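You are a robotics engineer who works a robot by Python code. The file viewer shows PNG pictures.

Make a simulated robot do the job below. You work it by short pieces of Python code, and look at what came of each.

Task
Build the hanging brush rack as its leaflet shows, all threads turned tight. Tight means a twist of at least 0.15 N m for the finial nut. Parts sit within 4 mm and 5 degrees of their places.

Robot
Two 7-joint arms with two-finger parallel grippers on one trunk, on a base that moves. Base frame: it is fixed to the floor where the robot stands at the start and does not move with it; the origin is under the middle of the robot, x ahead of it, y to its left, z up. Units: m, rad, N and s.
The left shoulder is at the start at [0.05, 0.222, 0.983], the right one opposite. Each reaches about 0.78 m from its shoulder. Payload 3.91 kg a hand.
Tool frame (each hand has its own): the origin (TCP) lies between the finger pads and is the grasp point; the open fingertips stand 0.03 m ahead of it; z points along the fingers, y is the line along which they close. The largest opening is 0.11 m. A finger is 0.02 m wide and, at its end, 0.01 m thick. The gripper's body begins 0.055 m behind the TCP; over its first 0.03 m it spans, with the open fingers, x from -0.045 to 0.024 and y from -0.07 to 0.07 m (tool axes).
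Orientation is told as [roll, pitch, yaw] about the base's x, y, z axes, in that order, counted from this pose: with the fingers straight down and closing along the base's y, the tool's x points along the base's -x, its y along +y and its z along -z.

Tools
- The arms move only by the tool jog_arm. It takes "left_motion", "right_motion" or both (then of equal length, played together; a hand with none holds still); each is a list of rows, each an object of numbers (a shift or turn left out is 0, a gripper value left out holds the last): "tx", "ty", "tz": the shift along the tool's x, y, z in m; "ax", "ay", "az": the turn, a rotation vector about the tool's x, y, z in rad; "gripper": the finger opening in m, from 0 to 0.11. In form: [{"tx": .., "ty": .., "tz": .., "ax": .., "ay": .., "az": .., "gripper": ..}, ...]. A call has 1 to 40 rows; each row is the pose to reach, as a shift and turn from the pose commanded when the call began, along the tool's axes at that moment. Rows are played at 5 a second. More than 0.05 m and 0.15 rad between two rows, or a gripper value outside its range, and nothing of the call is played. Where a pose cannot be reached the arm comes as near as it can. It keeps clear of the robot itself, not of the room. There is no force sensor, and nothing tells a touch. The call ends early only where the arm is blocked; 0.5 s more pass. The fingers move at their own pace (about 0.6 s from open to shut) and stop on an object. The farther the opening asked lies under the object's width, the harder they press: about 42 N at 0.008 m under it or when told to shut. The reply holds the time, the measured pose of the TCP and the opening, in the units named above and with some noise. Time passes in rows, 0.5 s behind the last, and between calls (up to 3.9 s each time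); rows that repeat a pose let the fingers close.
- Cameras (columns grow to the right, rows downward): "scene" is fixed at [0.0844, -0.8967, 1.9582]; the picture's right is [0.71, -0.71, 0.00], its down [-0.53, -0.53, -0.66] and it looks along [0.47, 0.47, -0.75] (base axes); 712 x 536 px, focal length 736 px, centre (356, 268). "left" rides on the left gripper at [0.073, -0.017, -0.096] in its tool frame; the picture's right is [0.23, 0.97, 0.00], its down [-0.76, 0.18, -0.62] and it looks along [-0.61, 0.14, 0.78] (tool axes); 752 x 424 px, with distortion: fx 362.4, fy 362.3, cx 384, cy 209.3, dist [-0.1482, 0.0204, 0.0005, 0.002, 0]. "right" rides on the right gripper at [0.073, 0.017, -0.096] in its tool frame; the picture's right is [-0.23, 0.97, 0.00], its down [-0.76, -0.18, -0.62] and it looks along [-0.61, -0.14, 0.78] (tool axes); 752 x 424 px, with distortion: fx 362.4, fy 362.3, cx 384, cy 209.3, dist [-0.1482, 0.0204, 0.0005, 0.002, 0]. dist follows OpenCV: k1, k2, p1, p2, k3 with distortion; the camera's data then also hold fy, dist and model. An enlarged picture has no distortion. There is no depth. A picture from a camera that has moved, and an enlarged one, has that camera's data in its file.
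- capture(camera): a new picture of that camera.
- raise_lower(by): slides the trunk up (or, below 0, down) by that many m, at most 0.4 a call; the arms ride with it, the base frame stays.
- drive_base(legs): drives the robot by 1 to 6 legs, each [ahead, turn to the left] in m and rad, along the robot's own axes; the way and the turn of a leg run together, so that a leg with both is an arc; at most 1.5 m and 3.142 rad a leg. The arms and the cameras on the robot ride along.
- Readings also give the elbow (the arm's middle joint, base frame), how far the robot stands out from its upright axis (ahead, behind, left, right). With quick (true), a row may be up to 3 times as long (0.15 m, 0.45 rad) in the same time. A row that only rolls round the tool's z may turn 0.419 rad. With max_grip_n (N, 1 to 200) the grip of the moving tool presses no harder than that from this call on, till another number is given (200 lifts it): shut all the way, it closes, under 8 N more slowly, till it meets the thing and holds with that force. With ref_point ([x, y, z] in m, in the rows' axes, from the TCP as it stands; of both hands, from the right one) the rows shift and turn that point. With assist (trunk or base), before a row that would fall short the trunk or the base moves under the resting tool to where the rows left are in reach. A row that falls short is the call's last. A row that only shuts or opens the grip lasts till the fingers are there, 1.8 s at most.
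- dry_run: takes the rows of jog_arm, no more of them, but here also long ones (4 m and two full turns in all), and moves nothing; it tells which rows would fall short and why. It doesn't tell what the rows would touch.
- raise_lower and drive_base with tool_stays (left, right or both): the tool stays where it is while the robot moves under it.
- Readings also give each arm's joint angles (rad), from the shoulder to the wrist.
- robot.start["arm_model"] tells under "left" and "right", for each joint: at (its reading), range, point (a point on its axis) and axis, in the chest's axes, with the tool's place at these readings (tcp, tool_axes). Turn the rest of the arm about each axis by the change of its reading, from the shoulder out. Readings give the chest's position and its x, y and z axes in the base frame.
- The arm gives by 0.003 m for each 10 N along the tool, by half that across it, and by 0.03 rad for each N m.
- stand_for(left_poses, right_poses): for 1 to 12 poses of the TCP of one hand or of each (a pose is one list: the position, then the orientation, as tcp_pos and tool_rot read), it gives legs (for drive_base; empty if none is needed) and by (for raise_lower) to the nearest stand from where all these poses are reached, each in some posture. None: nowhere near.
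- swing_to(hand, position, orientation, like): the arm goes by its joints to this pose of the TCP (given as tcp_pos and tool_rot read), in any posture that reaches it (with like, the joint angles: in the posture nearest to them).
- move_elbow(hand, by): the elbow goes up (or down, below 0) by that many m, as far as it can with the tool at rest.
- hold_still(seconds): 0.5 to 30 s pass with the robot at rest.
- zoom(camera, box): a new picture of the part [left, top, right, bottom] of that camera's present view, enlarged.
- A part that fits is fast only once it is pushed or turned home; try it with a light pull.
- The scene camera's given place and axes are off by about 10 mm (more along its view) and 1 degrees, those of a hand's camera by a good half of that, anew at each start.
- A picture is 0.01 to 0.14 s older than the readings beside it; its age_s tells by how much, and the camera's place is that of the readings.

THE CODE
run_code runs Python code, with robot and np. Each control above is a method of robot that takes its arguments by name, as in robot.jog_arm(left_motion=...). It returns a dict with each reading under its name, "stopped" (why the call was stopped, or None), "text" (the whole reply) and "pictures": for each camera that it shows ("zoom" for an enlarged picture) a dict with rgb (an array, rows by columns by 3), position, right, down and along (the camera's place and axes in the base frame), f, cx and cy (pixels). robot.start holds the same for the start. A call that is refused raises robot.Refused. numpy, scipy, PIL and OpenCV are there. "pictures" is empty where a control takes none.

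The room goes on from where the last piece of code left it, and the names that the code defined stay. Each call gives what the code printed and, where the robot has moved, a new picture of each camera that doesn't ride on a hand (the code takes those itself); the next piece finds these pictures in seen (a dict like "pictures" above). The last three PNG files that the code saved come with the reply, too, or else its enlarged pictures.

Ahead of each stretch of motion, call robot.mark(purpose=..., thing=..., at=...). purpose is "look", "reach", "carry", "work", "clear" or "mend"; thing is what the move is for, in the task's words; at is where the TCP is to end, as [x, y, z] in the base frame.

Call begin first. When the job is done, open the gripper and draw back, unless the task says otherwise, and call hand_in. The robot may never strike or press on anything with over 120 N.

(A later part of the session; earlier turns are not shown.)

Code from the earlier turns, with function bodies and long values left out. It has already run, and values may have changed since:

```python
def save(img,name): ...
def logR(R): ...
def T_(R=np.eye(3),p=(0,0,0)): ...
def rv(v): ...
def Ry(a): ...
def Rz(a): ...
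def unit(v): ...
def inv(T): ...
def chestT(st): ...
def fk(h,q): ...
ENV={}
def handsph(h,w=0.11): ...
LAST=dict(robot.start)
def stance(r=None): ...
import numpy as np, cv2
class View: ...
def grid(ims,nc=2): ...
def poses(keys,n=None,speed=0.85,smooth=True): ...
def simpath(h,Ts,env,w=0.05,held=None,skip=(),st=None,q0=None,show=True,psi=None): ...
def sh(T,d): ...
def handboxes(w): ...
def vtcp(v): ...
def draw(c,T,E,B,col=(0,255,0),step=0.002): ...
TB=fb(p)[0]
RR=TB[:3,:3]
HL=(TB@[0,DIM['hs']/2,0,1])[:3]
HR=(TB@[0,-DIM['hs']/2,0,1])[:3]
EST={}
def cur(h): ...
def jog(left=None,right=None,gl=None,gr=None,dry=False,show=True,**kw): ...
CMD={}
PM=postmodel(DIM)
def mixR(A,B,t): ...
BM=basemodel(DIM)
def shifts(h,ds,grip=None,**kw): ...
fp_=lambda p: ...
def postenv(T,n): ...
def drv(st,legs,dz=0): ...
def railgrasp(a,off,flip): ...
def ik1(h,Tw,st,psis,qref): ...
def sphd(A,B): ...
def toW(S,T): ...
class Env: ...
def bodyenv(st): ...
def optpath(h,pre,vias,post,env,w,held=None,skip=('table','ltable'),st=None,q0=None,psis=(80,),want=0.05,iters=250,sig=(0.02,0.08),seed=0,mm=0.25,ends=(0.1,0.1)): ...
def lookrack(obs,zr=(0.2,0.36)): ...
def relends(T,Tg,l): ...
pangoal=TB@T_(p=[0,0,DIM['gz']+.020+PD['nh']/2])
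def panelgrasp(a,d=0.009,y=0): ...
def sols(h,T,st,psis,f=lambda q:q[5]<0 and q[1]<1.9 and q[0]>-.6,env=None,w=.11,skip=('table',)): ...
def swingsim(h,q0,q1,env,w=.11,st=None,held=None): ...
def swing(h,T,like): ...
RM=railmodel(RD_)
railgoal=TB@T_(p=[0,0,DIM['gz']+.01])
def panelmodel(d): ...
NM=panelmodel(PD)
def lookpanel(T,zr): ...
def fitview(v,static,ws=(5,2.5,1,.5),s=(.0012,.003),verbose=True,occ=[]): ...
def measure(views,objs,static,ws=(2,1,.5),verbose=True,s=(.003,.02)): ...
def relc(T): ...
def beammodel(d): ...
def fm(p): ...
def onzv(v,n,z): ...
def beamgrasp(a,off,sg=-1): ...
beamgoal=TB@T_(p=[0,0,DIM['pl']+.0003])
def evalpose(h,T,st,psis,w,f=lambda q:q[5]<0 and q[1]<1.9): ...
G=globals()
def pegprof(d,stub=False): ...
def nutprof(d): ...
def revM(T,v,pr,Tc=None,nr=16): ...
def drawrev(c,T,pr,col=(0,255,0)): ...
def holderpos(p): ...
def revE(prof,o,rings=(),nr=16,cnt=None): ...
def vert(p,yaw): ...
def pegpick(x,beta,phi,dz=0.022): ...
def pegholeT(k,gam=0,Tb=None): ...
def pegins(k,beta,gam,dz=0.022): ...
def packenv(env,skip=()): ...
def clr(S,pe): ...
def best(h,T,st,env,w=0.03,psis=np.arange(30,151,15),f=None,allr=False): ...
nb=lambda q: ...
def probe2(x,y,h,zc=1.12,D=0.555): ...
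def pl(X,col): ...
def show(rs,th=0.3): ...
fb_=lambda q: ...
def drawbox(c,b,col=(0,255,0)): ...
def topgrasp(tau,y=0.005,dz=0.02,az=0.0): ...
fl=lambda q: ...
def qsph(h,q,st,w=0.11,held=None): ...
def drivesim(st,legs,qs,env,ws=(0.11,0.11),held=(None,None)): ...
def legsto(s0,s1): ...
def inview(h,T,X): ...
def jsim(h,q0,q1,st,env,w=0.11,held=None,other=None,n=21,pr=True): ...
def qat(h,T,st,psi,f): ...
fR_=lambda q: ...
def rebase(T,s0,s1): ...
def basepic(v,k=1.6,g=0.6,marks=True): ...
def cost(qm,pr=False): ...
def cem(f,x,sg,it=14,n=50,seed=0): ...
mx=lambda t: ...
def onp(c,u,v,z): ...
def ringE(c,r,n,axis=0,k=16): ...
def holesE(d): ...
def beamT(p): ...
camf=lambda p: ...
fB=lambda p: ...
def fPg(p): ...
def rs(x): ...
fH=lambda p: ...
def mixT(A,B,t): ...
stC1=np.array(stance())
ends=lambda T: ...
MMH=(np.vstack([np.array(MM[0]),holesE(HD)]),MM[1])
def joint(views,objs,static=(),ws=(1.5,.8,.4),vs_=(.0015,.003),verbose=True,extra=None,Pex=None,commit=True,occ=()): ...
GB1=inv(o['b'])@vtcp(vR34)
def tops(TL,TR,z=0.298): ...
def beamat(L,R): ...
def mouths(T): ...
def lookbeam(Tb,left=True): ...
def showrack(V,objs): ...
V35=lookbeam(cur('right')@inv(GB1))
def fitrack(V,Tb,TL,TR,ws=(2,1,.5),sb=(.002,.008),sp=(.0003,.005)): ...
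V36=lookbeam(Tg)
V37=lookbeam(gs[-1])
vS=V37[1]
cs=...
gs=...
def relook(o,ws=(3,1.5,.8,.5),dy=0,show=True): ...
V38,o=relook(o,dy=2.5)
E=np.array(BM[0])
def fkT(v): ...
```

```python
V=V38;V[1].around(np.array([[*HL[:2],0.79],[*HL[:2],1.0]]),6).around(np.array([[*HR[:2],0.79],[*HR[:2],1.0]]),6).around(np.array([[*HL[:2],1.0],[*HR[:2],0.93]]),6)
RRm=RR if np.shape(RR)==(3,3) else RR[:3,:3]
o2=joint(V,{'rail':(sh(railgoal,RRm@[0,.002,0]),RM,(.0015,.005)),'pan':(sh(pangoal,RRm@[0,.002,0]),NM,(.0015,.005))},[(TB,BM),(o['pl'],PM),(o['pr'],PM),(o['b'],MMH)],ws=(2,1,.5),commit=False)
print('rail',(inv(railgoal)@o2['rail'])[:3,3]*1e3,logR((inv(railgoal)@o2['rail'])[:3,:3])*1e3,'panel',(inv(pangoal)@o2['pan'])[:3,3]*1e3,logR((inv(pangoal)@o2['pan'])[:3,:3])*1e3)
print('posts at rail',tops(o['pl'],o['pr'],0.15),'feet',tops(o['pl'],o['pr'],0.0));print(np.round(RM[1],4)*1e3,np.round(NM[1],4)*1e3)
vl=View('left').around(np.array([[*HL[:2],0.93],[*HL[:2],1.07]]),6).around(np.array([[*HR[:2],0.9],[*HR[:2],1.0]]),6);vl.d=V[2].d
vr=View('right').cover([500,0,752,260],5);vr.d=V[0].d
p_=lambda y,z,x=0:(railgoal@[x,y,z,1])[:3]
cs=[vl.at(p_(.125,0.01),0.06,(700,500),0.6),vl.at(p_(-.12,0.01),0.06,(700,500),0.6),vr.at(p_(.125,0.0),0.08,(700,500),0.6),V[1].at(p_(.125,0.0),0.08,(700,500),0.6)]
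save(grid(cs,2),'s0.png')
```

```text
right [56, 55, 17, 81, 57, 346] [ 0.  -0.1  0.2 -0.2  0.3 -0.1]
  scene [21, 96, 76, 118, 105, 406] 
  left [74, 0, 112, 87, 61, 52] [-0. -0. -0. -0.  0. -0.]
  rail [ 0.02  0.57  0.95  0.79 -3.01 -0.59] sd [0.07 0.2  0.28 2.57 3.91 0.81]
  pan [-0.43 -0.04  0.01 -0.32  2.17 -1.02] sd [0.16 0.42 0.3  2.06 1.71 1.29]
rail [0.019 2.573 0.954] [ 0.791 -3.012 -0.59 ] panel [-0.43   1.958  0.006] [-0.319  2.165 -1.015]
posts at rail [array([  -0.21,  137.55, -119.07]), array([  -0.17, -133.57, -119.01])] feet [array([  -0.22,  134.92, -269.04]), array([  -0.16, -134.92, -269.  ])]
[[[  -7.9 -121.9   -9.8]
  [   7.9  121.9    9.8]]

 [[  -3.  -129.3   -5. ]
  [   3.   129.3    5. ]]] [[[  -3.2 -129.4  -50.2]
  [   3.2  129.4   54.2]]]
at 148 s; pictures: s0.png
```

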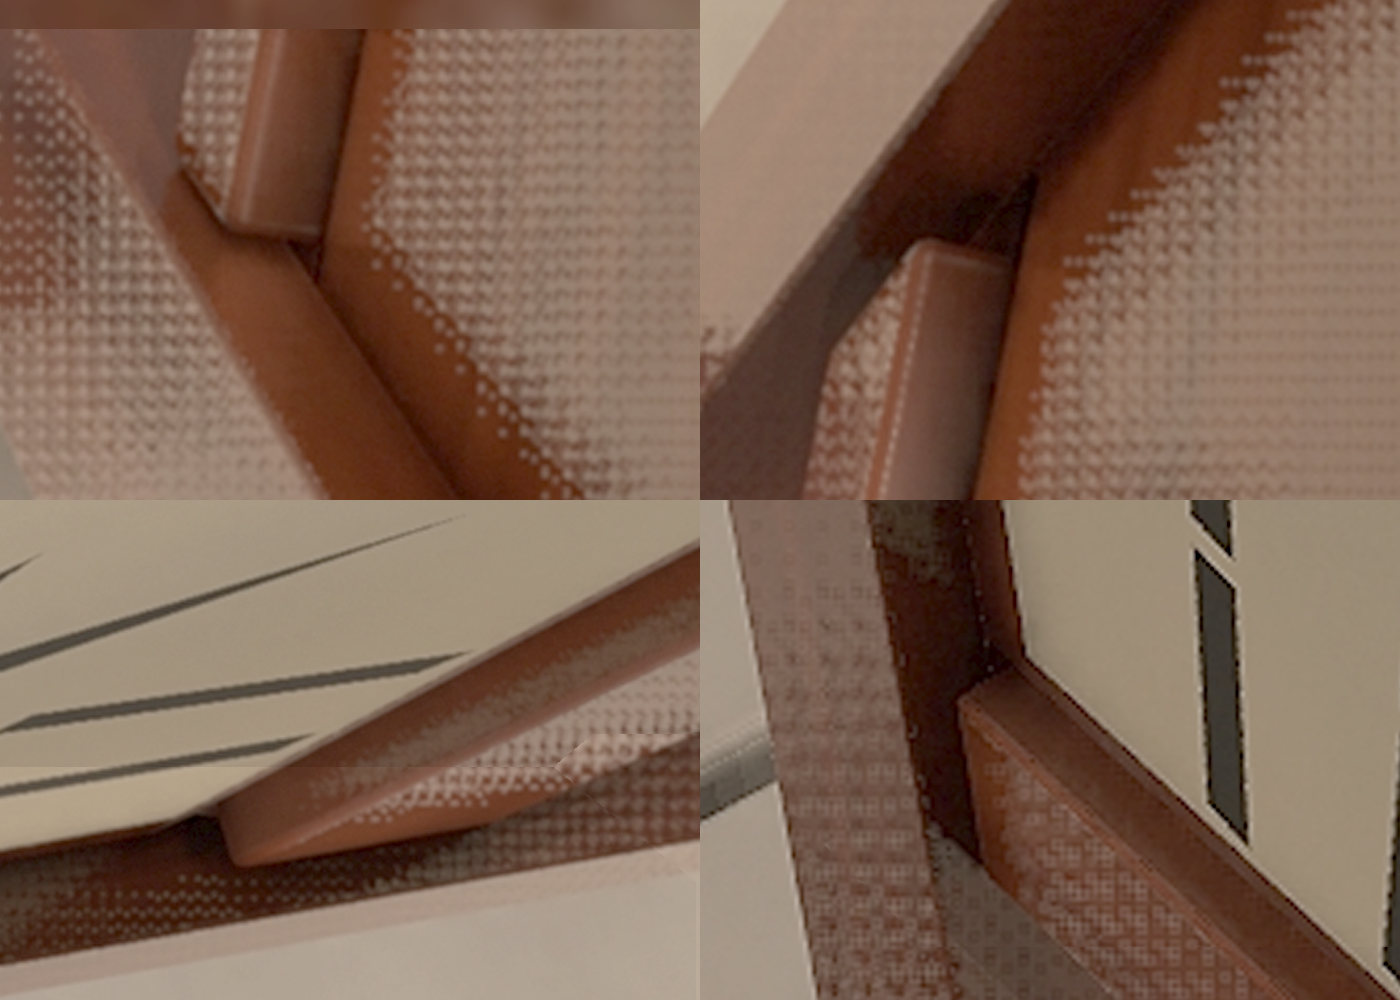

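```python
r=shifts('right',[(0,1.3,0.2),(0,2.7,0.3),(0,4,0.3)])
V39,o=relook(o,dy=3.5)
print(mouths(fkT(V39[0])@inv(GB1)))
```

```text
t 149.0 stopped None base [0.2906, 0.0024, -0.612] chest [0.2928, 0.0008, 1.1245] out [0.482, 0.293, 0.523, 0.348]
  left [0.7582, -0.0539, 1.2334] [0.0, 0.496, 1.466] w 0.11 q [2.368, 0.981, -1.686, 1.63, -0.915, 1.602, -0.269] psi 85
  right [0.6555, -0.1837, 1.1028] [-1.576, -0.015, 2.197] w 0.0299 q [0.592, 0.244, -0.548, 2.175, 1.065, -0.88, -1.728] psi 28
   err right [ 0.1 -0.7  0.2] [-3. -1. -3.]
 view right [-1.55  0.12  0.59 -0.45 -0.84 -1.  ]
 view left [ 2.31 -0.08  0.73 -0.61  1.23 -0.22]
mouths ([array([ 0.6 ,  6.15, 30.23]), array([ 0.04,  6.23, 23.73])], 0.2) tenon tops [array([ 0.06,  8.51, 28.92]), array([ 0.21,  6.7 , 28.96])]
 tenon L in beam [-0.54  2.32 -1.37]
 tenon R in beam [0.16 0.59 5.22]
 in hand [-0.03  0.09 -0.13] [-3.5  0.6 -4.4]
([array([ 1.42,  6.92, 29.76]), array([ 0.31,  6.96, 25.52])], 0.6)
at 149 s; pictures: scene, s0.png, s1.png
```

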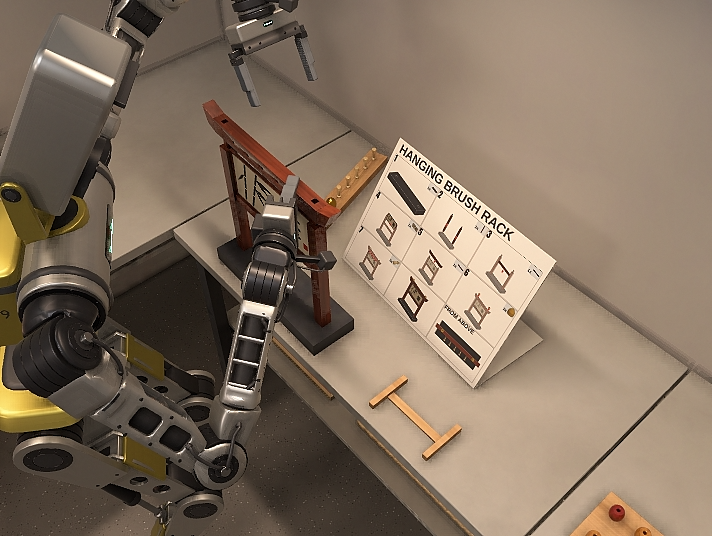

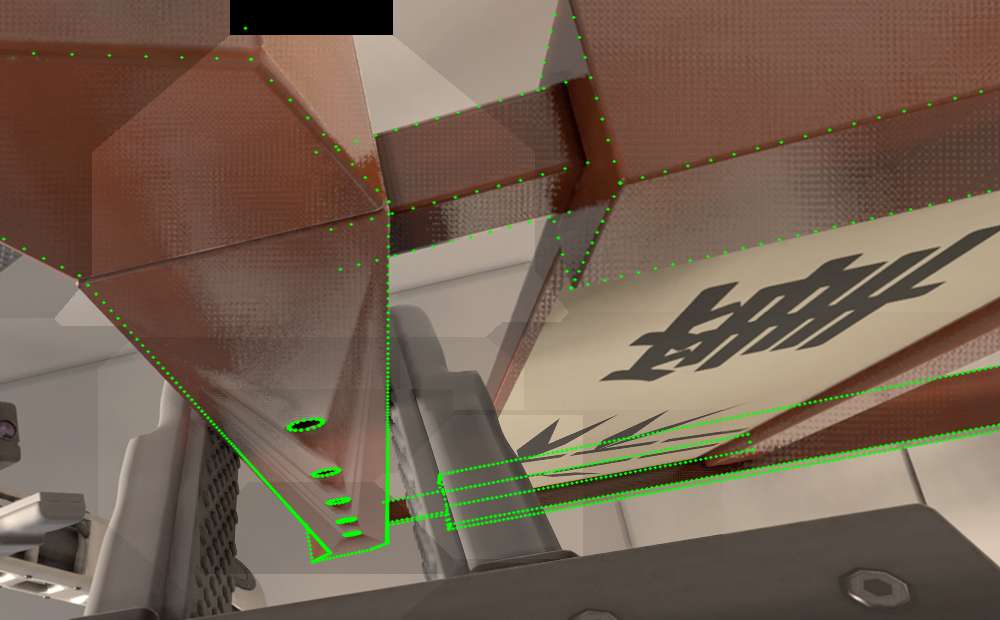

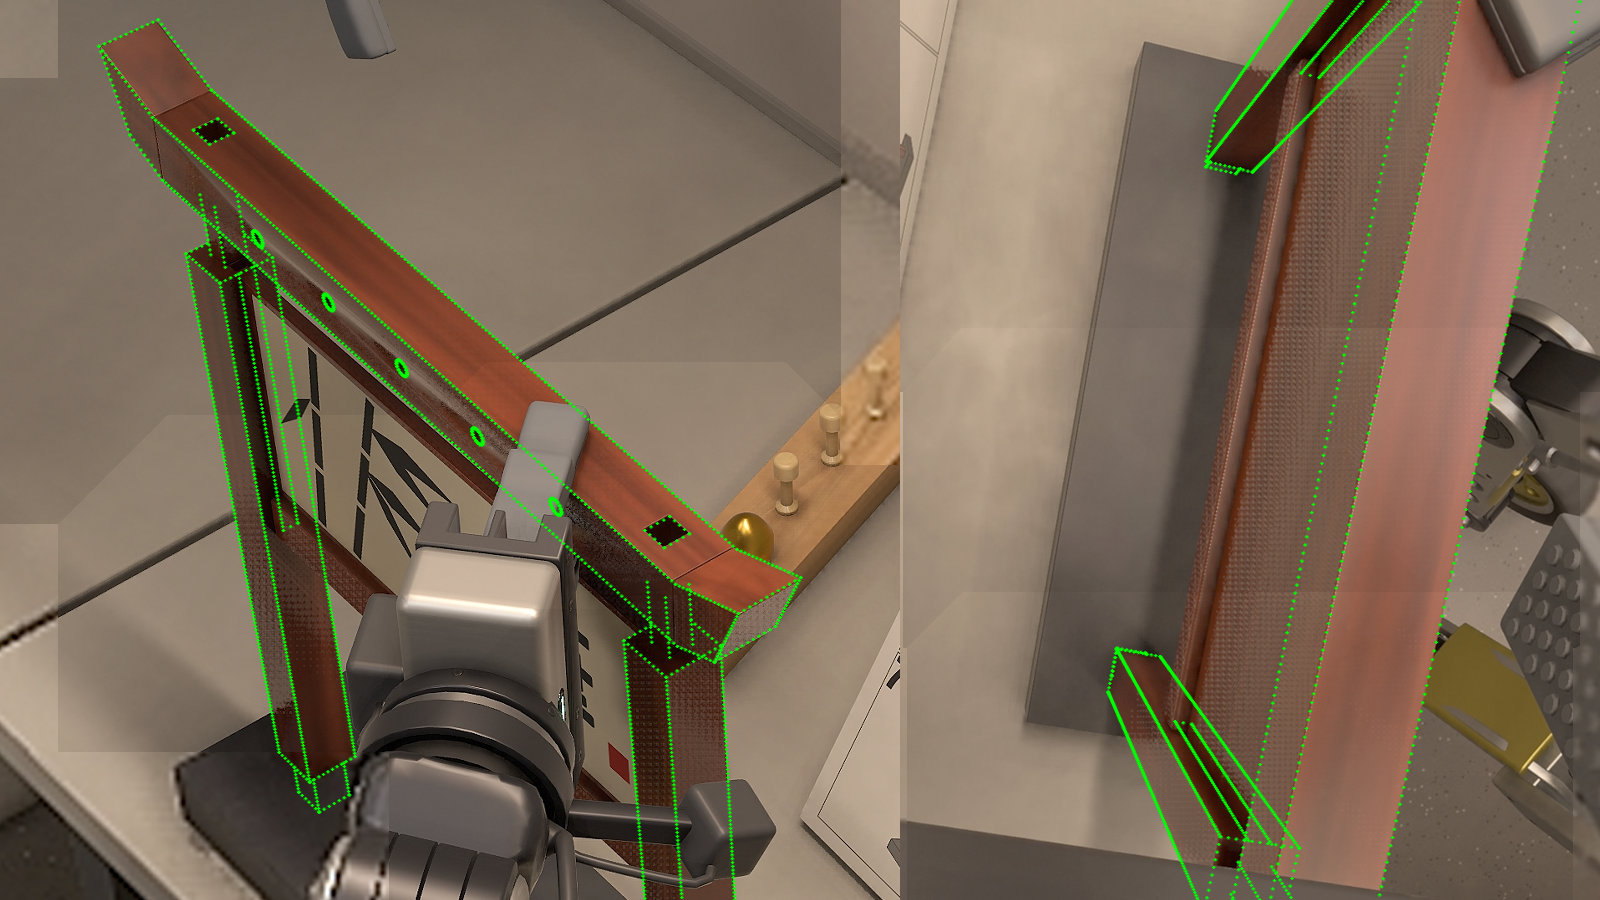

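```python
r=shifts('right',[(0,1.2,0),(0,2.4,-0.3),(0,2.5,-1.2)])
V40,o=relook(o,dy=1.2)
print(mouths(fkT(V40[0])@inv(GB1)))
```

```text
t 149.7 stopped None base [0.2906, 0.0024, -0.612] chest [0.2928, 0.0006, 1.1246] out [0.482, 0.293, 0.522, 0.348]
  left [0.7581, -0.054, 1.2334] [0.0, 0.496, 1.466] w 0.11 q [2.368, 0.981, -1.686, 1.63, -0.915, 1.602, -0.269] psi 85
  right [0.6552, -0.1824, 1.1018] [-1.577, -0.016, 2.193] w 0.0299 q [0.59, 0.241, -0.55, 2.175, 1.058, -0.88, -1.724] psi 27
   err right [-0.5 -1.2  0.2] [ 1. -0. -4.]
 view right [-0.9   0.09  0.68 -0.36 -0.38 -1.07]
 view left [ 2.12 -0.35  0.68 -1.13  1.47 -0.15]
mouths ([array([ 0.68,  7.06, 30.22]), array([-0.15,  7.14, 23.65])], 0.3) tenon tops [array([-0.03,  9.75, 28.97]), array([-0.08,  7.57, 28.95])]
 tenon L in beam [-0.72  2.66 -1.31]
 tenon R in beam [0.07 0.56 5.29]
 in hand [-0.19  0.07  0.1 ] [-3.9  0.1 -4.3]
([array([ 2.28,  7.65, 29.41]), array([ 0.61,  7.69, 24.76])], 2.4)
at 150 s; pictures: scene, s0.png, s1.png
```

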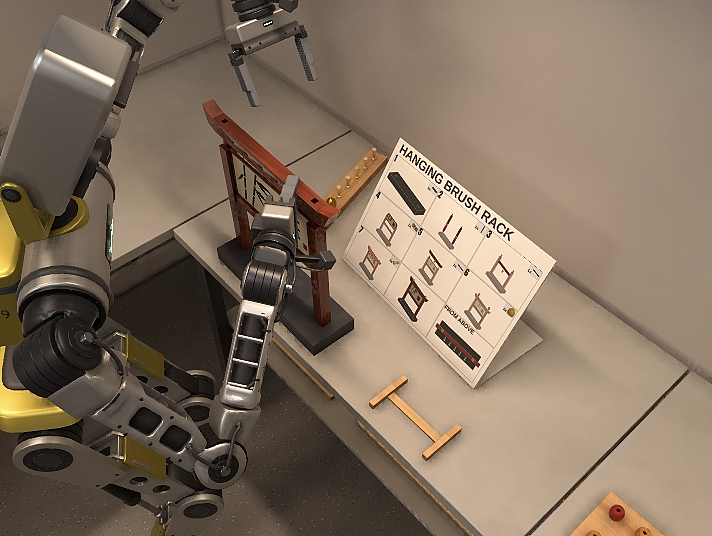

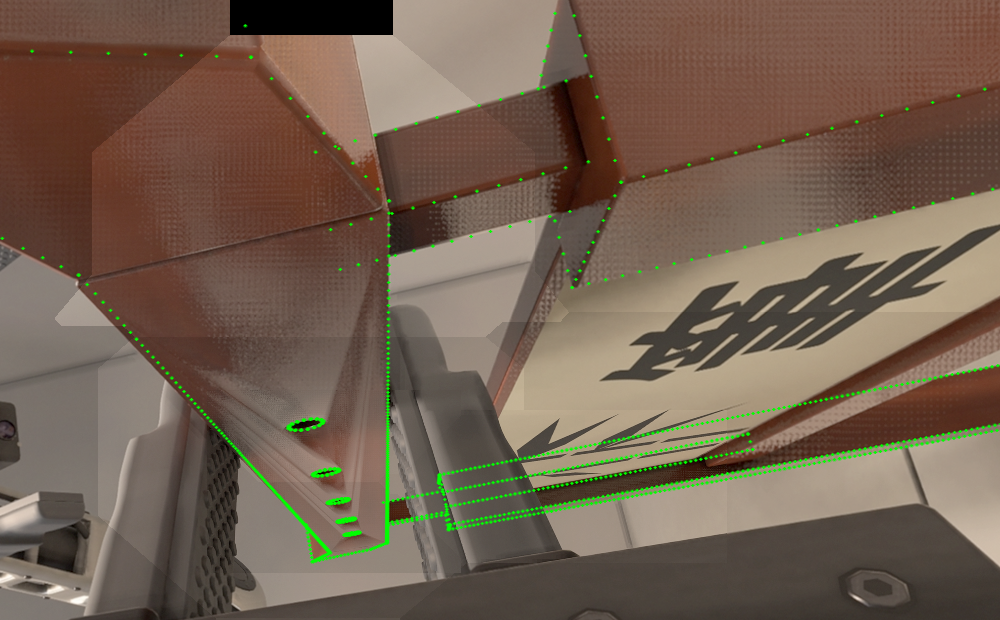

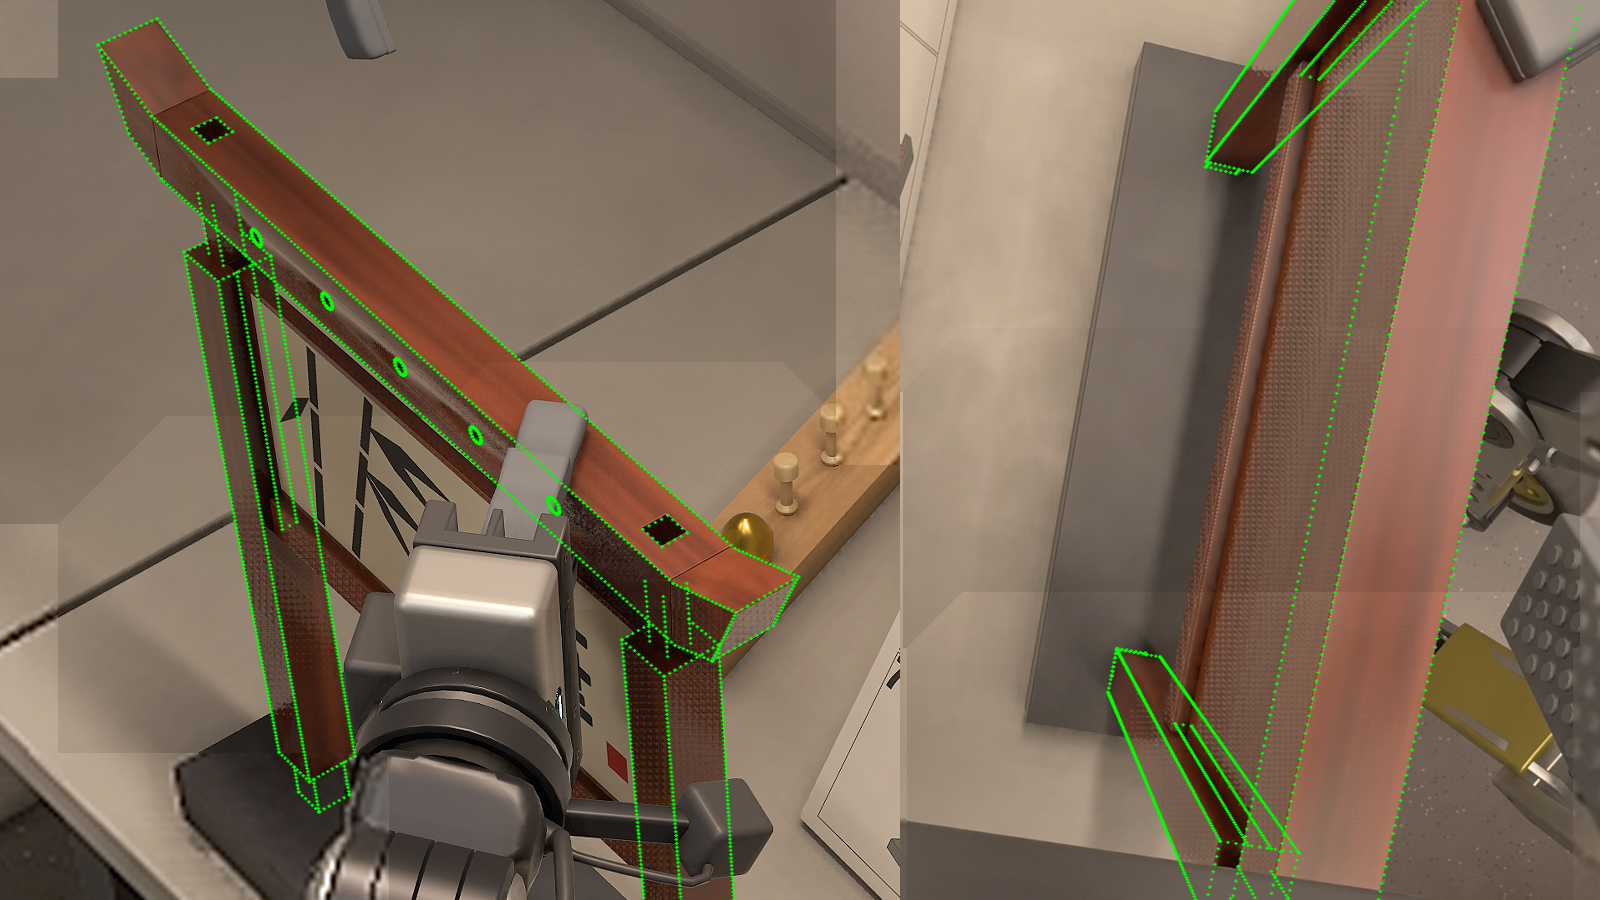

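```python
m=mouths(CMD['right']@inv(GB1));print(m)
EST['right']=CMD['right'].copy();L_,R_=m[0]
gs=[beamat(L_+[-0.3,0,2],R_+[0,0,0.6]),beamat(L_+[-0.6,0.3,4.5],R_+[0,0.3,1.2])]
r=jog(right=[g@GB1 for g in gs])
V41,o=relook(o,dy=0)
print(mouths(fkT(V41[0])@inv(GB1)))
```

```text
([array([ 0.96, 10.16, 26.29]), array([ 0.81, 10.19, 22.23])], 1.7)
t 150.2 stopped None base [0.2906, 0.0025, -0.612] chest [0.2927, 0.0007, 1.1246] out [0.482, 0.293, 0.522, 0.348]
  left [0.7581, -0.054, 1.2334] [0.0, 0.496, 1.466] w 0.11 q [2.368, 0.981, -1.686, 1.63, -0.915, 1.602, -0.269] psi 85
  right [0.6552, -0.1822, 1.1018] [-1.579, -0.018, 2.195] w 0.0299 q [0.59, 0.243, -0.55, 2.175, 1.061, -0.876, -1.726] psi 28
   err right [-0.4 -1.1 -1.5] [-8.  2. -4.]
 view right [-1.17  0.12  1.05 -0.47 -0.58 -1.38]
 view left [ 2.15 -0.41  0.63 -1.32  1.52  0.01]
mouths ([array([ 0.44,  7.28, 30.19]), array([-0.16,  7.36, 23.58])], -1.7) tenon tops [array([-0.23,  9.91, 29.01]), array([-0.05,  7.78, 28.97])]
 tenon L in beam [-0.68  2.6  -1.24]
 tenon R in beam [0.11 0.56 5.37]
 in hand [-0.26  0.1   0.26] [-1.5  0.1 -3. ]
([array([ 2.05,  7.37, 30.12]), array([ 0.53,  7.42, 25.11])], -0.1)
at 150 s; pictures: scene, s0.png, s1.png
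```

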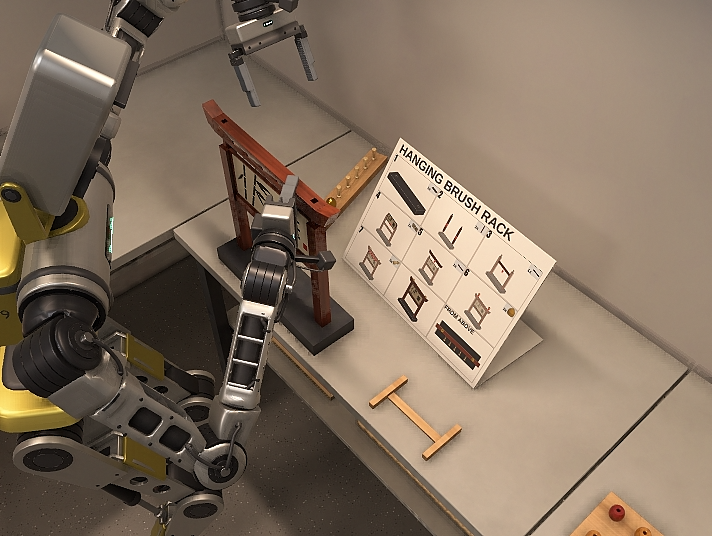

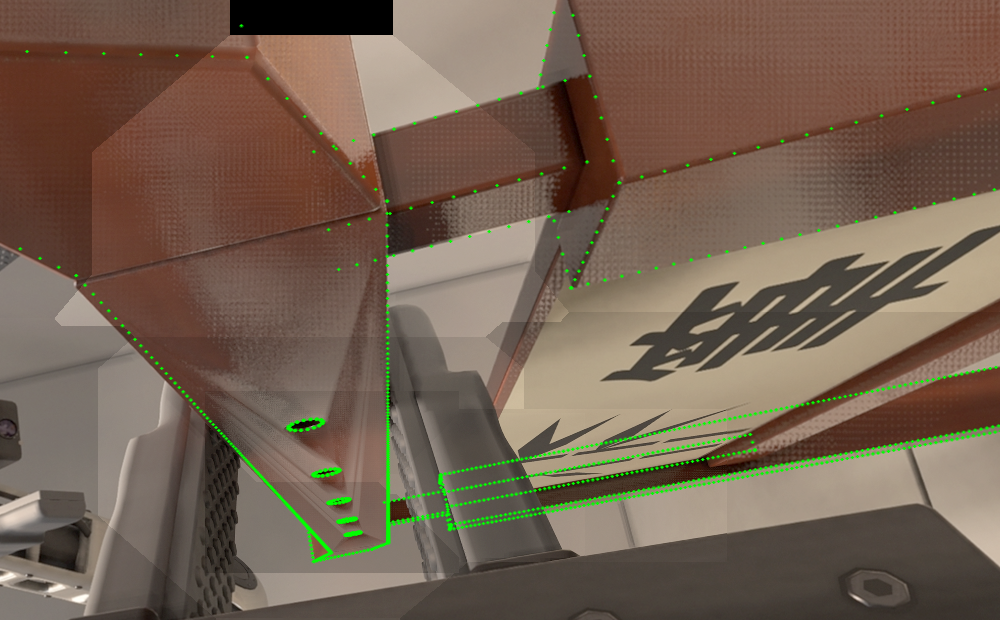

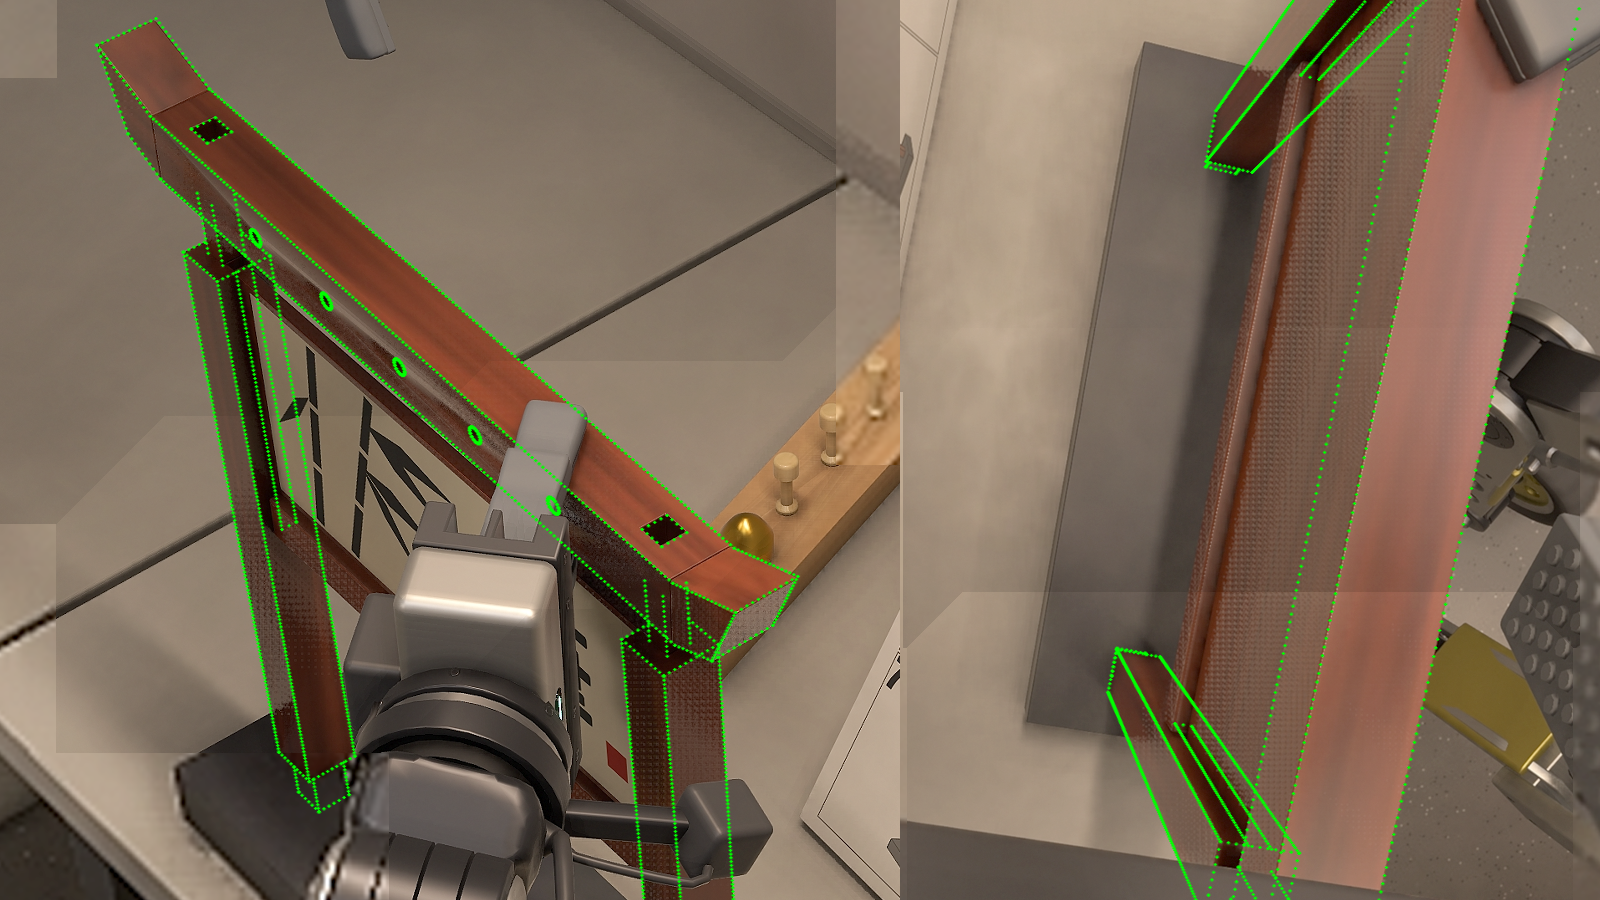

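```python
m=mouths(CMD['right']@inv(GB1));print(m)
EST['right']=CMD['right'].copy();L_,R_=m[0]
gs=[beamat(L_+[0,0,2],R_+[0,0,1]),beamat(L_+[0,0,3.5],R_+[0,0,2])]
r=jog(right=[g@GB1 for g in gs])
V42,o=relook(o,dy=0,show=False)
print(mouths(fkT(V42[0])@inv(GB1)))
```

```text
([array([ 0.36, 10.42, 30.79]), array([ 0.81, 10.53, 23.43])], 0.0)
t 150.9 stopped None base [0.2906, 0.0024, -0.612] chest [0.293, 0.0005, 1.1245] out [0.482, 0.293, 0.522, 0.347]
  left [0.7584, -0.0541, 1.2333] [0.0, 0.496, 1.466] w 0.11 q [2.368, 0.981, -1.686, 1.63, -0.915, 1.602, -0.269] psi 85
  right [0.6551, -0.1821, 1.1021] [-1.579, -0.026, 2.197] w 0.0299 q [0.59, 0.241, -0.55, 2.175, 1.061, -0.88, -1.719] psi 27
   err right [-0.5 -0.9 -3.4] [-7.  7. -2.]
 view right [-0.24 -0.14  0.26 -0.41  0.11 -1.37]
 view left [ 2.21 -0.08  0.79 -0.77  1.43 -0.16]
mouths ([array([ 0.06,  7.46, 30.91]), array([-0.17,  7.56, 23.78])], 1.3) tenon tops [array([-0.49, 10.16, 28.97]), array([-0.17,  7.76, 29.  ])]
 tenon L in beam [-0.55  2.65 -2.  ]
 tenon R in beam [-0.    0.34  5.22]
 in hand [-0.03  0.04 -0.22] [0.1 0.4 0.4]
([array([ 1.42,  8.08, 30.65]), array([ 0.36,  8.15, 24.52])], 6.7)
at 151 s; pictures: scene, 1169_zoom.png, 1170_zoom.png, 1171_zoom.png
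```

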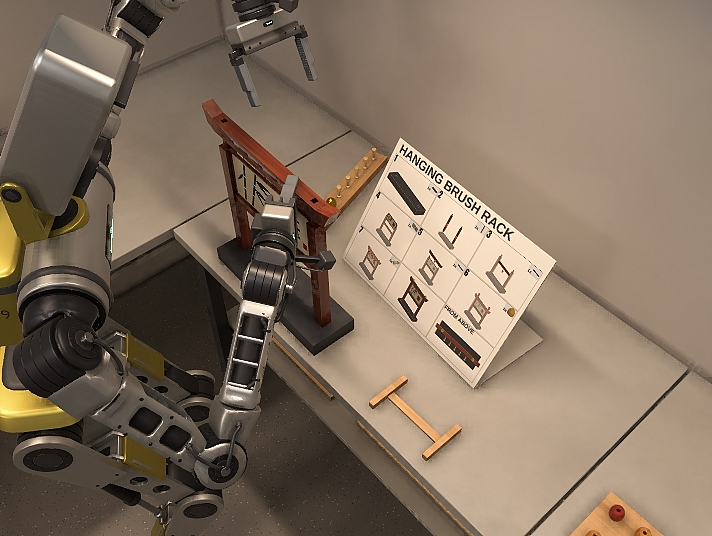

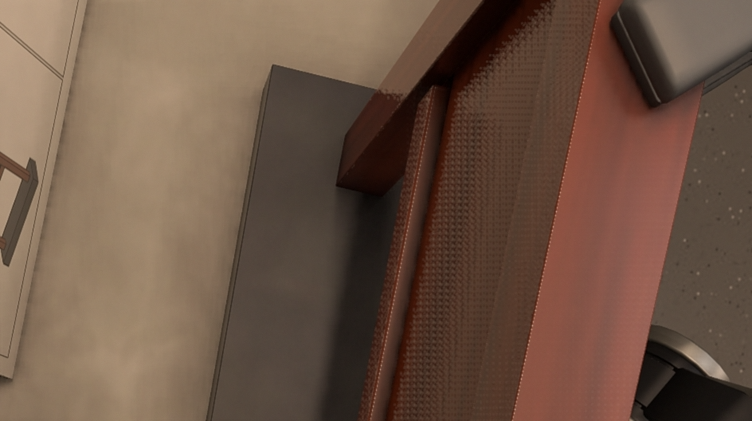

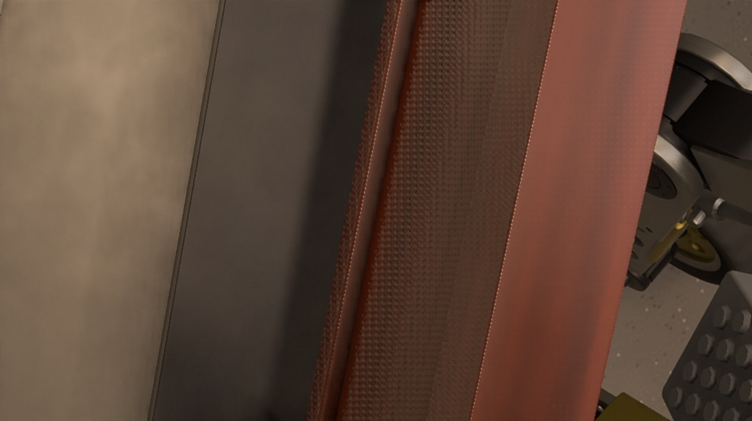

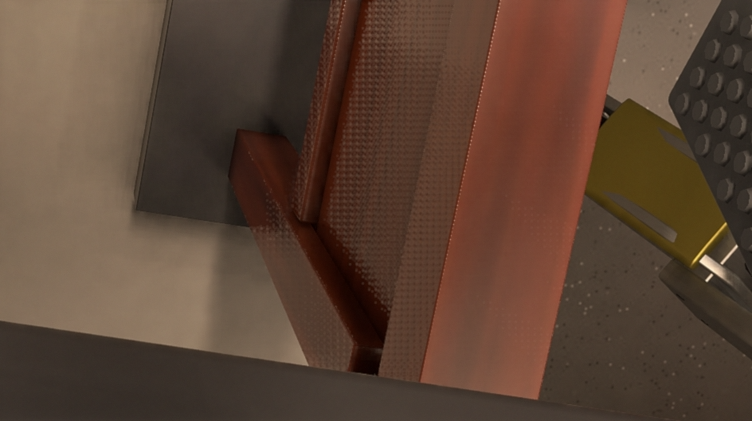

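```python
stC1=np.array(stance())
def sideR(tau):
    z=np.array([0,-np.sin(tau),-np.cos(tau)]);x=np.array([0,-np.cos(tau),np.sin(tau)]);return np.stack([x,np.cross(z,x),z],1)
def tipat(p,tau): R=sideR(tau);return beamgoal@T_(R,np.array(p)-R[:,2]*0.03)
ENVb=dict(ENV);ENVb['beam']=(beamgoal@T_(p=[0,0.003,0.05]),np.array([0.013,0.192,0.024]))
L0=cur('left');TAU=1.35
Tpre=tipat([0,0.160,-0.055],TAU)
keysL=[L0,T_(mixR(L0[:3,:3],Tpre[:3,:3],.35),(beamgoal@[0.06,0.19,0.12,1])[:3]),T_(mixR(L0[:3,:3],Tpre[:3,:3],.8),(beamgoal@[0.025,0.255,0.02,1])[:3]),tipat([0.003,0.19,-0.047],TAU),Tpre]
PL=poses(keysL,speed=0.75);print(len(PL));simpath('left',PL,ENVb,0.02)
simpath('left',PL[:len(PL)//2],ENVb,0.09)
print(jog(left=PL,dry=True))
```

```text
13
  left 0 [ 0.759 -0.043  1.232] [ 2.39  1.03 -1.7   1.66 -0.91  1.6  -0.27] psi83 m0.41 (0.0782, 'beam', 33) 
  left 1 [ 0.759 -0.022  1.228] [ 2.38  1.11 -1.67  1.71 -0.91  1.61 -0.29] psi79 m0.40 (0.0745, 'beam', 33) 
  left 2 [0.759 0.01  1.22 ] [ 2.38  1.25 -1.65  1.78 -0.9   1.61 -0.33] psi73 m0.40 (0.0663, 'beam', 33) 
  left 3 [0.759 0.044 1.207] [ 2.37  1.4  -1.63  1.84 -0.89  1.6  -0.39] psi67 m0.40 (0.0542, 'beam', 33) 
  left 4 [0.759 0.075 1.189] [ 2.72  1.56 -1.99  1.9  -0.86  1.58 -0.47] psi62 m0.25 (0.0396, 'beam', 33) 
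  left 5 [0.757 0.103 1.167] [ 2.7   1.74 -1.95  1.95 -0.88  1.6  -0.54] psi55 m0.27 (0.0227, 'beam', 33) 
  left 6 [0.75  0.127 1.141] [ 2.7   1.93 -1.94  1.99 -0.88  1.62 -0.61] psi49 m0.27 (0.0184, 'beam', 33) 
  left 7 [0.74  0.144 1.111] [ 2.7   2.11 -1.94  2.03 -0.88  1.64 -0.69] psi44 m0.27 (0.0274, 'beam', 33) 
  left 8 [0.729 0.15  1.079] [ 2.67  2.28 -1.96  2.07 -0.88  1.62 -0.79] psi43 m0.28 (0.0351, 'beam', 33) 
  left 9 [0.716 0.139 1.048] [ 2.66  2.43 -2.04  2.12 -0.9   1.57 -0.88] psi43 m0.13 (0.0206, 'block', 1) 
  left 10 [0.705 0.118 1.024] [ 2.53  2.47 -2.11  2.18 -0.87  1.43 -1.01] psi50 m0.09 (-0.0071, 'block', 1) 
  left 11 [0.701 0.098 1.017] [ 2.52  2.47 -2.18  2.23 -0.91  1.35 -1.01] psi52 m0.09 (-0.0079, 'block', 1) 
  left 12 [0.699 0.088 1.016] [ 2.54  2.47 -2.21  2.25 -0.93  1.32 -1.  ] psi52 m0.10 (-0.0053, 'block', 1) 
  left 0 [ 0.759 -0.043  1.232] [ 2.39  1.03 -1.7   1.66 -0.91  1.6  -0.27] psi83 m0.41 (0.0672, 'beam', 33) 
  left 1 [ 0.759 -0.022  1.228] [ 2.38  1.11 -1.67  1.71 -0.91  1.61 -0.29] psi79 m0.40 (0.0638, 'beam', 33) 
  left 2 [0.759 0.01  1.22 ] [ 2.38  1.25 -1.65  1.78 -0.9   1.61 -0.33] psi73 m0.40 (0.0557, 'beam', 33) 
  left 3 [0.759 0.044 1.207] [ 2.37  1.4  -1.63  1.84 -0.89  1.6  -0.39] psi67 m0.40 (0.0433, 'beam', 33) 
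  left 4 [0.759 0.075 1.189] [ 2.72  1.56 -1.99  1.9  -0.86  1.58 -0.47] psi62 m0.25 (0.027, 'beam', 33) 
  left 5 [0.757 0.103 1.167] [ 2.7   1.74 -1.95  1.95 -0.88  1.6  -0.54] psi55 m0.27 (0.0064, 'beam', 33) 
every row is in reach
at 151 s; pictures: scene
```

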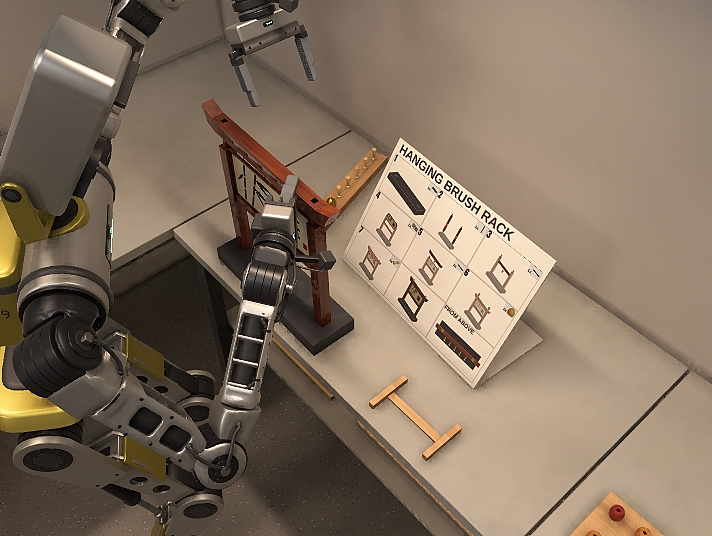

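```python
qL=np.array(LAST['left_joint angles']);peb=packenv(ENVb);res=[]
def aimT(az,el,roll,tip):
    z=np.array([np.cos(el)*np.cos(az),np.cos(el)*np.sin(az),-np.sin(el)]);x=unit(np.array([0,0,1.])-z*z[2]);R=np.stack([x,np.cross(z,x),z],1)@Rz(roll)
    return beamgoal@T_(R,np.array(tip)-z*0.03)
Wj=np.array([1.5,1.5,1,1.2,.6,.6,.4])
for az in np.arange(-3.14,-1.9,0.2):
 for el in(0.4,0.55,0.7,0.85,1.0):
  for roll in np.arange(-3.14,3.1,0.39):
   for tz in(-0.02,-0.05):
    T=aimT(az,el,roll,[-0.002,0.165,tz]);H=toW(handsph('left',0.0),T);c=clr(H[:14],peb);c2=clr(H[14:],packenv({'beam':ENVb['beam']}))
    if c[0]<0.012 or c2[0]<0.008:continue
    for r in best('left',T,stC1,ENVb,w=0,f=lambda q:q[5]>0 and q[1]<1.5 and q[0]>0,allr=True,psis=[70,85,100,115]):
        if r[0]>0.7:res.append((round(float(np.linalg.norm((r[2]-qL)*Wj)),2),round(az,2),el,round(roll,2),tz,r[1],r[2].tolist(),c,c2[0]))
res.sort(key=lambda a:a[0]);print(qL)
for r in res[:10]:print(r)
```

```text
[ 2.368  0.981 -1.686  1.63  -0.915  1.602 -0.269]
(0.88, np.float64(-2.74), 0.55, np.float64(-1.58), -0.05, 100, [2.17, 1.32, -2.26, 1.72, -0.48, 1.77, -0.27], (0.023, 'beam', 12), 0.035)
(0.89, np.float64(-2.74), 0.55, np.float64(-1.97), -0.05, 100, [2.17, 1.32, -2.26, 1.72, -0.48, 1.77, 0.12], (0.02, 'beam', 12), 0.036)
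(0.89, np.float64(-2.74), 0.55, np.float64(-1.19), -0.05, 100, [2.17, 1.32, -2.26, 1.72, -0.48, 1.77, -0.66], (0.025, 'beam', 13), 0.035)
(0.93, np.float64(-2.74), 0.55, np.float64(-2.36), -0.05, 100, [2.17, 1.32, -2.26, 1.72, -0.48, 1.77, 0.51], (0.027, 'beam', 12), 0.038)
(0.93, np.float64(-2.74), 0.55, np.float64(-0.8), -0.05, 100, [2.17, 1.32, -2.26, 1.72, -0.48, 1.77, -1.05], (0.025, 'beam', 13), 0.036)
(0.99, np.float64(-2.74), 0.55, np.float64(-2.75), -0.05, 100, [2.17, 1.32, -2.26, 1.72, -0.48, 1.77, 0.9], (0.032, 'beam', 8), 0.041)
(0.99, np.float64(-2.74), 0.55, np.float64(-0.41), -0.05, 100, [2.17, 1.32, -2.26, 1.72, -0.48, 1.77, -1.44], (0.032, 'beam', 13), 0.038)
(1.01, np.float64(-2.94), 0.85, np.float64(-0.02), -0.05, 100, [2.33, 1.24, -2.3, 1.83, -0.67, 1.76, -1.86], (0.013, 'beam', 4), 0.024)
(1.07, np.float64(-2.74), 0.55, np.float64(-3.14), -0.05, 100, [2.17, 1.32, -2.26, 1.72, -0.48, 1.77, 1.29], (0.029, 'beam', 8), 0.041)
(1.08, np.float64(-2.74), 0.55, np.float64(-0.02), -0.05, 100, [2.17, 1.32, -2.26, 1.72, -0.48, 1.77, -1.83], (0.04, 'beam', 4), 0.04)
at 151 s; pictures: none, as the robot has not moved
```

```python
def handpts(w,n=5):
    P=[]
    for b in handboxes(w):
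        g=np.stack(np.meshgrid(*[np.linspace(b[0,i],b[1,i],max(2,int((b[1,i]-b[0,i])/0.004)+1)) for i in range(3)]),-1).reshape(-1,3)
        P.append(g[(np.abs(g-b[0])<1e-9).any(1)|(np.abs(g-b[1])<1e-9).any(1)])
    P=np.vstack(P);return np.c_[P,np.zeros(len(P))]
HP11=handpts(0.11)
def nudgeT(tau,lam,c):
    R=Ry(lam)@sideR(tau);s=-np.sign(R[0,1]);corner=np.array([0.010,s*0.060,0.028])
    return beamgoal@T_(R,np.array(c)-R@corner)
Tn=nudgeT(0.4,0.62,[0.003,0.1467+0.002+0.006,-0.028])
pb=packenv({k:ENVb[k] for k in('beam',)});pp=packenv({k:ENVb[k] for k in('pL','panel','pLt')})
print(clr(toW(HP11,Tn),pb),clr(toW(HP11,Tn),pp),clr(toW(handsph('left')[:14],Tn),packenv(ENVb)))
keysL=[L0,T_(mixR(L0[:3,:3],Tn[:3,:3],.6),Tn[:3,3]+RRm@[0.03,-0.03,0.10]),sh(Tn,RRm@[0.025,0.012,0.025]),Tn]
PL=poses(keysL,speed=0.7);print(len(PL));simpath('left',PL,ENVb,0.11)
print([clr(toW(HP11,T),packenv(ENVb))[:2] for T in PL]);print(jog(left=PL,dry=True))
```

```text
(0.009, 'beam', 2951) (0.004, 'pL', 2552) (0.042, 'beam', 13)
10
  left 0 [ 0.762 -0.046  1.225] [ 2.34  1.01 -1.67  1.64 -0.91  1.62 -0.27] psi83 m0.39 (0.0612, 'beam', 33) 
  left 1 [ 0.77  -0.03   1.207] [ 2.3   1.07 -1.67  1.65 -0.9   1.64 -0.3 ] psi82 m0.37 (0.0468, 'beam', 33) 
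  left 2 [ 0.779 -0.01   1.181] [ 2.27  1.13 -1.72  1.65 -0.87  1.66 -0.35] psi82 m0.34 (0.0283, 'beam', 33) 
  left 3 [0.786 0.011 1.154] [ 2.22  1.19 -1.74  1.64 -0.84  1.69 -0.4 ] psi82 m0.32 (0.0131, 'beam', 33) 
  left 4 [0.789 0.03  1.126] [ 2.19  1.25 -1.8   1.64 -0.81  1.71 -0.44] psi83 m0.29 (0.0099, 'beam', 33) 
  left 5 [0.789 0.048 1.099] [ 2.14  1.29 -1.83  1.63 -0.78  1.74 -0.49] psi85 m0.26 (0.0088, 'beam', 33) 
  left 6 [0.789 0.065 1.074] [ 2.05  1.32 -1.83  1.6  -0.76  1.78 -0.52] psi86 m0.23 (0.0081, 'beam', 33) 
  left 7 [0.788 0.077 1.043] [ 1.98  1.35 -1.87  1.59 -0.75  1.78 -0.57] psi89 m0.23 (0.0209, 'beam', 32) 
  left 8 [0.771 0.072 1.025] [ 1.99  1.38 -1.92  1.68 -0.76  1.7  -0.56] psi91 m0.31 (0.0109, 'beam', 30) 
  left 9 [0.762 0.067 1.019] [ 1.97  1.39 -1.9   1.73 -0.77  1.67 -0.54] psi91 m0.34 (0.0085, 'beam', 29) 
[(0.055, 'beam'), (0.04, 'beam'), (0.021, 'beam'), (0.008, 'beam'), (0.008, 'beam'), (0.006, 'beam'), (0.009, 'beam'), (0.016, 'beam'), (0.009, 'pL'), (0.004, 'pL')]
every row is in reach
at 151 s; pictures: scene
```

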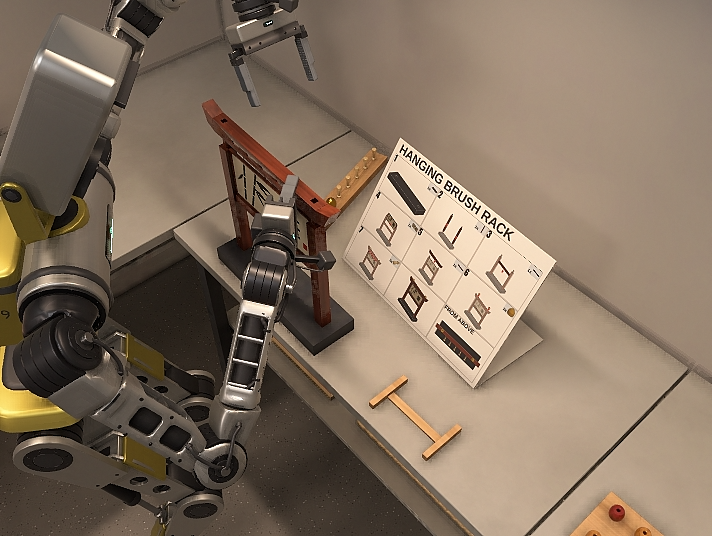

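```python
Tn=nudgeT(0.4,0.62,[0.004,0.1467+0.003+0.008,-0.030])
keysL=[L0,T_(mixR(L0[:3,:3],Tn[:3,:3],.6),Tn[:3,3]+RRm@[0.052,-0.03,0.11]),sh(Tn,RRm@[0.034,0.010,0.025]),Tn]
PL=poses(keysL,11);print([clr(toW(HP11,T),packenv(ENVb))[:2] for T in PL])
m=mouths(CMD['right']@inv(GB1));L_,R_=m[0];EST['right']=CMD['right'].copy()
Tg=beamat([0,0,32.3],[0,0,23.5])@GB1;PRr=poses([CMD['right'],Tg],4)+[Tg]*7
robot.mark(purpose='mend',thing='left post',at=Tn[:3,3].round(3).tolist())
r=jog(left=PL,right=PRr)
def lookbeam(Tb,left=True):
    vS=View('scene').around(ends(Tb),6,14).around(np.array([[*HL[:2],1.11],[*HL[:2],0.9]]),6).around(np.array([[*HR[:2],1.11],[*HR[:2],0.9]]),6)
    vR=View('right').cover([60,0,752,270],2.5).around((Tb@np.array([[-.013,-.1,0.015,1],[-.013,.19,0.015,1]]).T).T[:,:3],6).around(np.array([[*HL[:2],1.11],[*HL[:2],0.95]]),6)
    return [vR,vS,View('left').cover([300,0,752,290],2.5)]
V43,o=relook(o,dy=-7,ws=(3,1.5,.8,.5))
c=V43[2].crop(V43[2].b2n([520,140])[0],362*2.4,(1100,720),0.7)
for T,m in((o['b'],MMH),(o['pl'],PM),(TB,BM)):draw(c,T,*m)
save(c.im,'s0.png')
```

```text
[(0.057, 'beam'), (0.048, 'beam'), (0.037, 'beam'), (0.031, 'beam'), (0.031, 'beam'), (0.03, 'beam'), (0.025, 'beam'), (0.025, 'beam'), (0.021, 'pL'), (0.011, 'pL'), (0.007, 'pL')]
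t 153.5 stopped None base [0.2906, 0.0025, -0.612] chest [0.2901, 0.0008, 1.1229] out [0.464, 0.293, 0.57, 0.353]
  left [0.7639, 0.0704, 1.0178] [0.661, 0.322, 1.721] w 0.11 q [1.96, 1.389, -1.894, 1.714, -0.77, 1.681, -0.548] psi 91
  right [0.6536, -0.1897, 1.1037] [-1.59, -0.033, 2.198] w 0.0299 q [0.586, 0.258, -0.532, 2.171, 1.1, -0.864, -1.735] psi 28
   err left [0.5 0.3 0.9] [0. 2. 2.]
   err right [-0.3  1.8  0.1] [5. 3. 0.]
 view right [-1.48 -0.89  0.    0.35 -0.85  0.04]
 view left [1.71 1.36 0.24 1.47 0.13 2.52]
mouths ([array([-0.94,  0.94, 34.42]), array([-0.96,  1.17, 23.36])], -1.0) tenon tops [array([-0.29,  2.6 , 29.  ]), array([-1.35,  0.8 , 28.95])]
 tenon L in beam [ 0.65  1.43 -5.49]
 tenon R in beam [-0.39 -0.15  5.61]
 in hand [-0.24 -0.03  0.18] [-1.4  0.1  0.2]
at 153 s; pictures: scene, s1.png, s0.png
```

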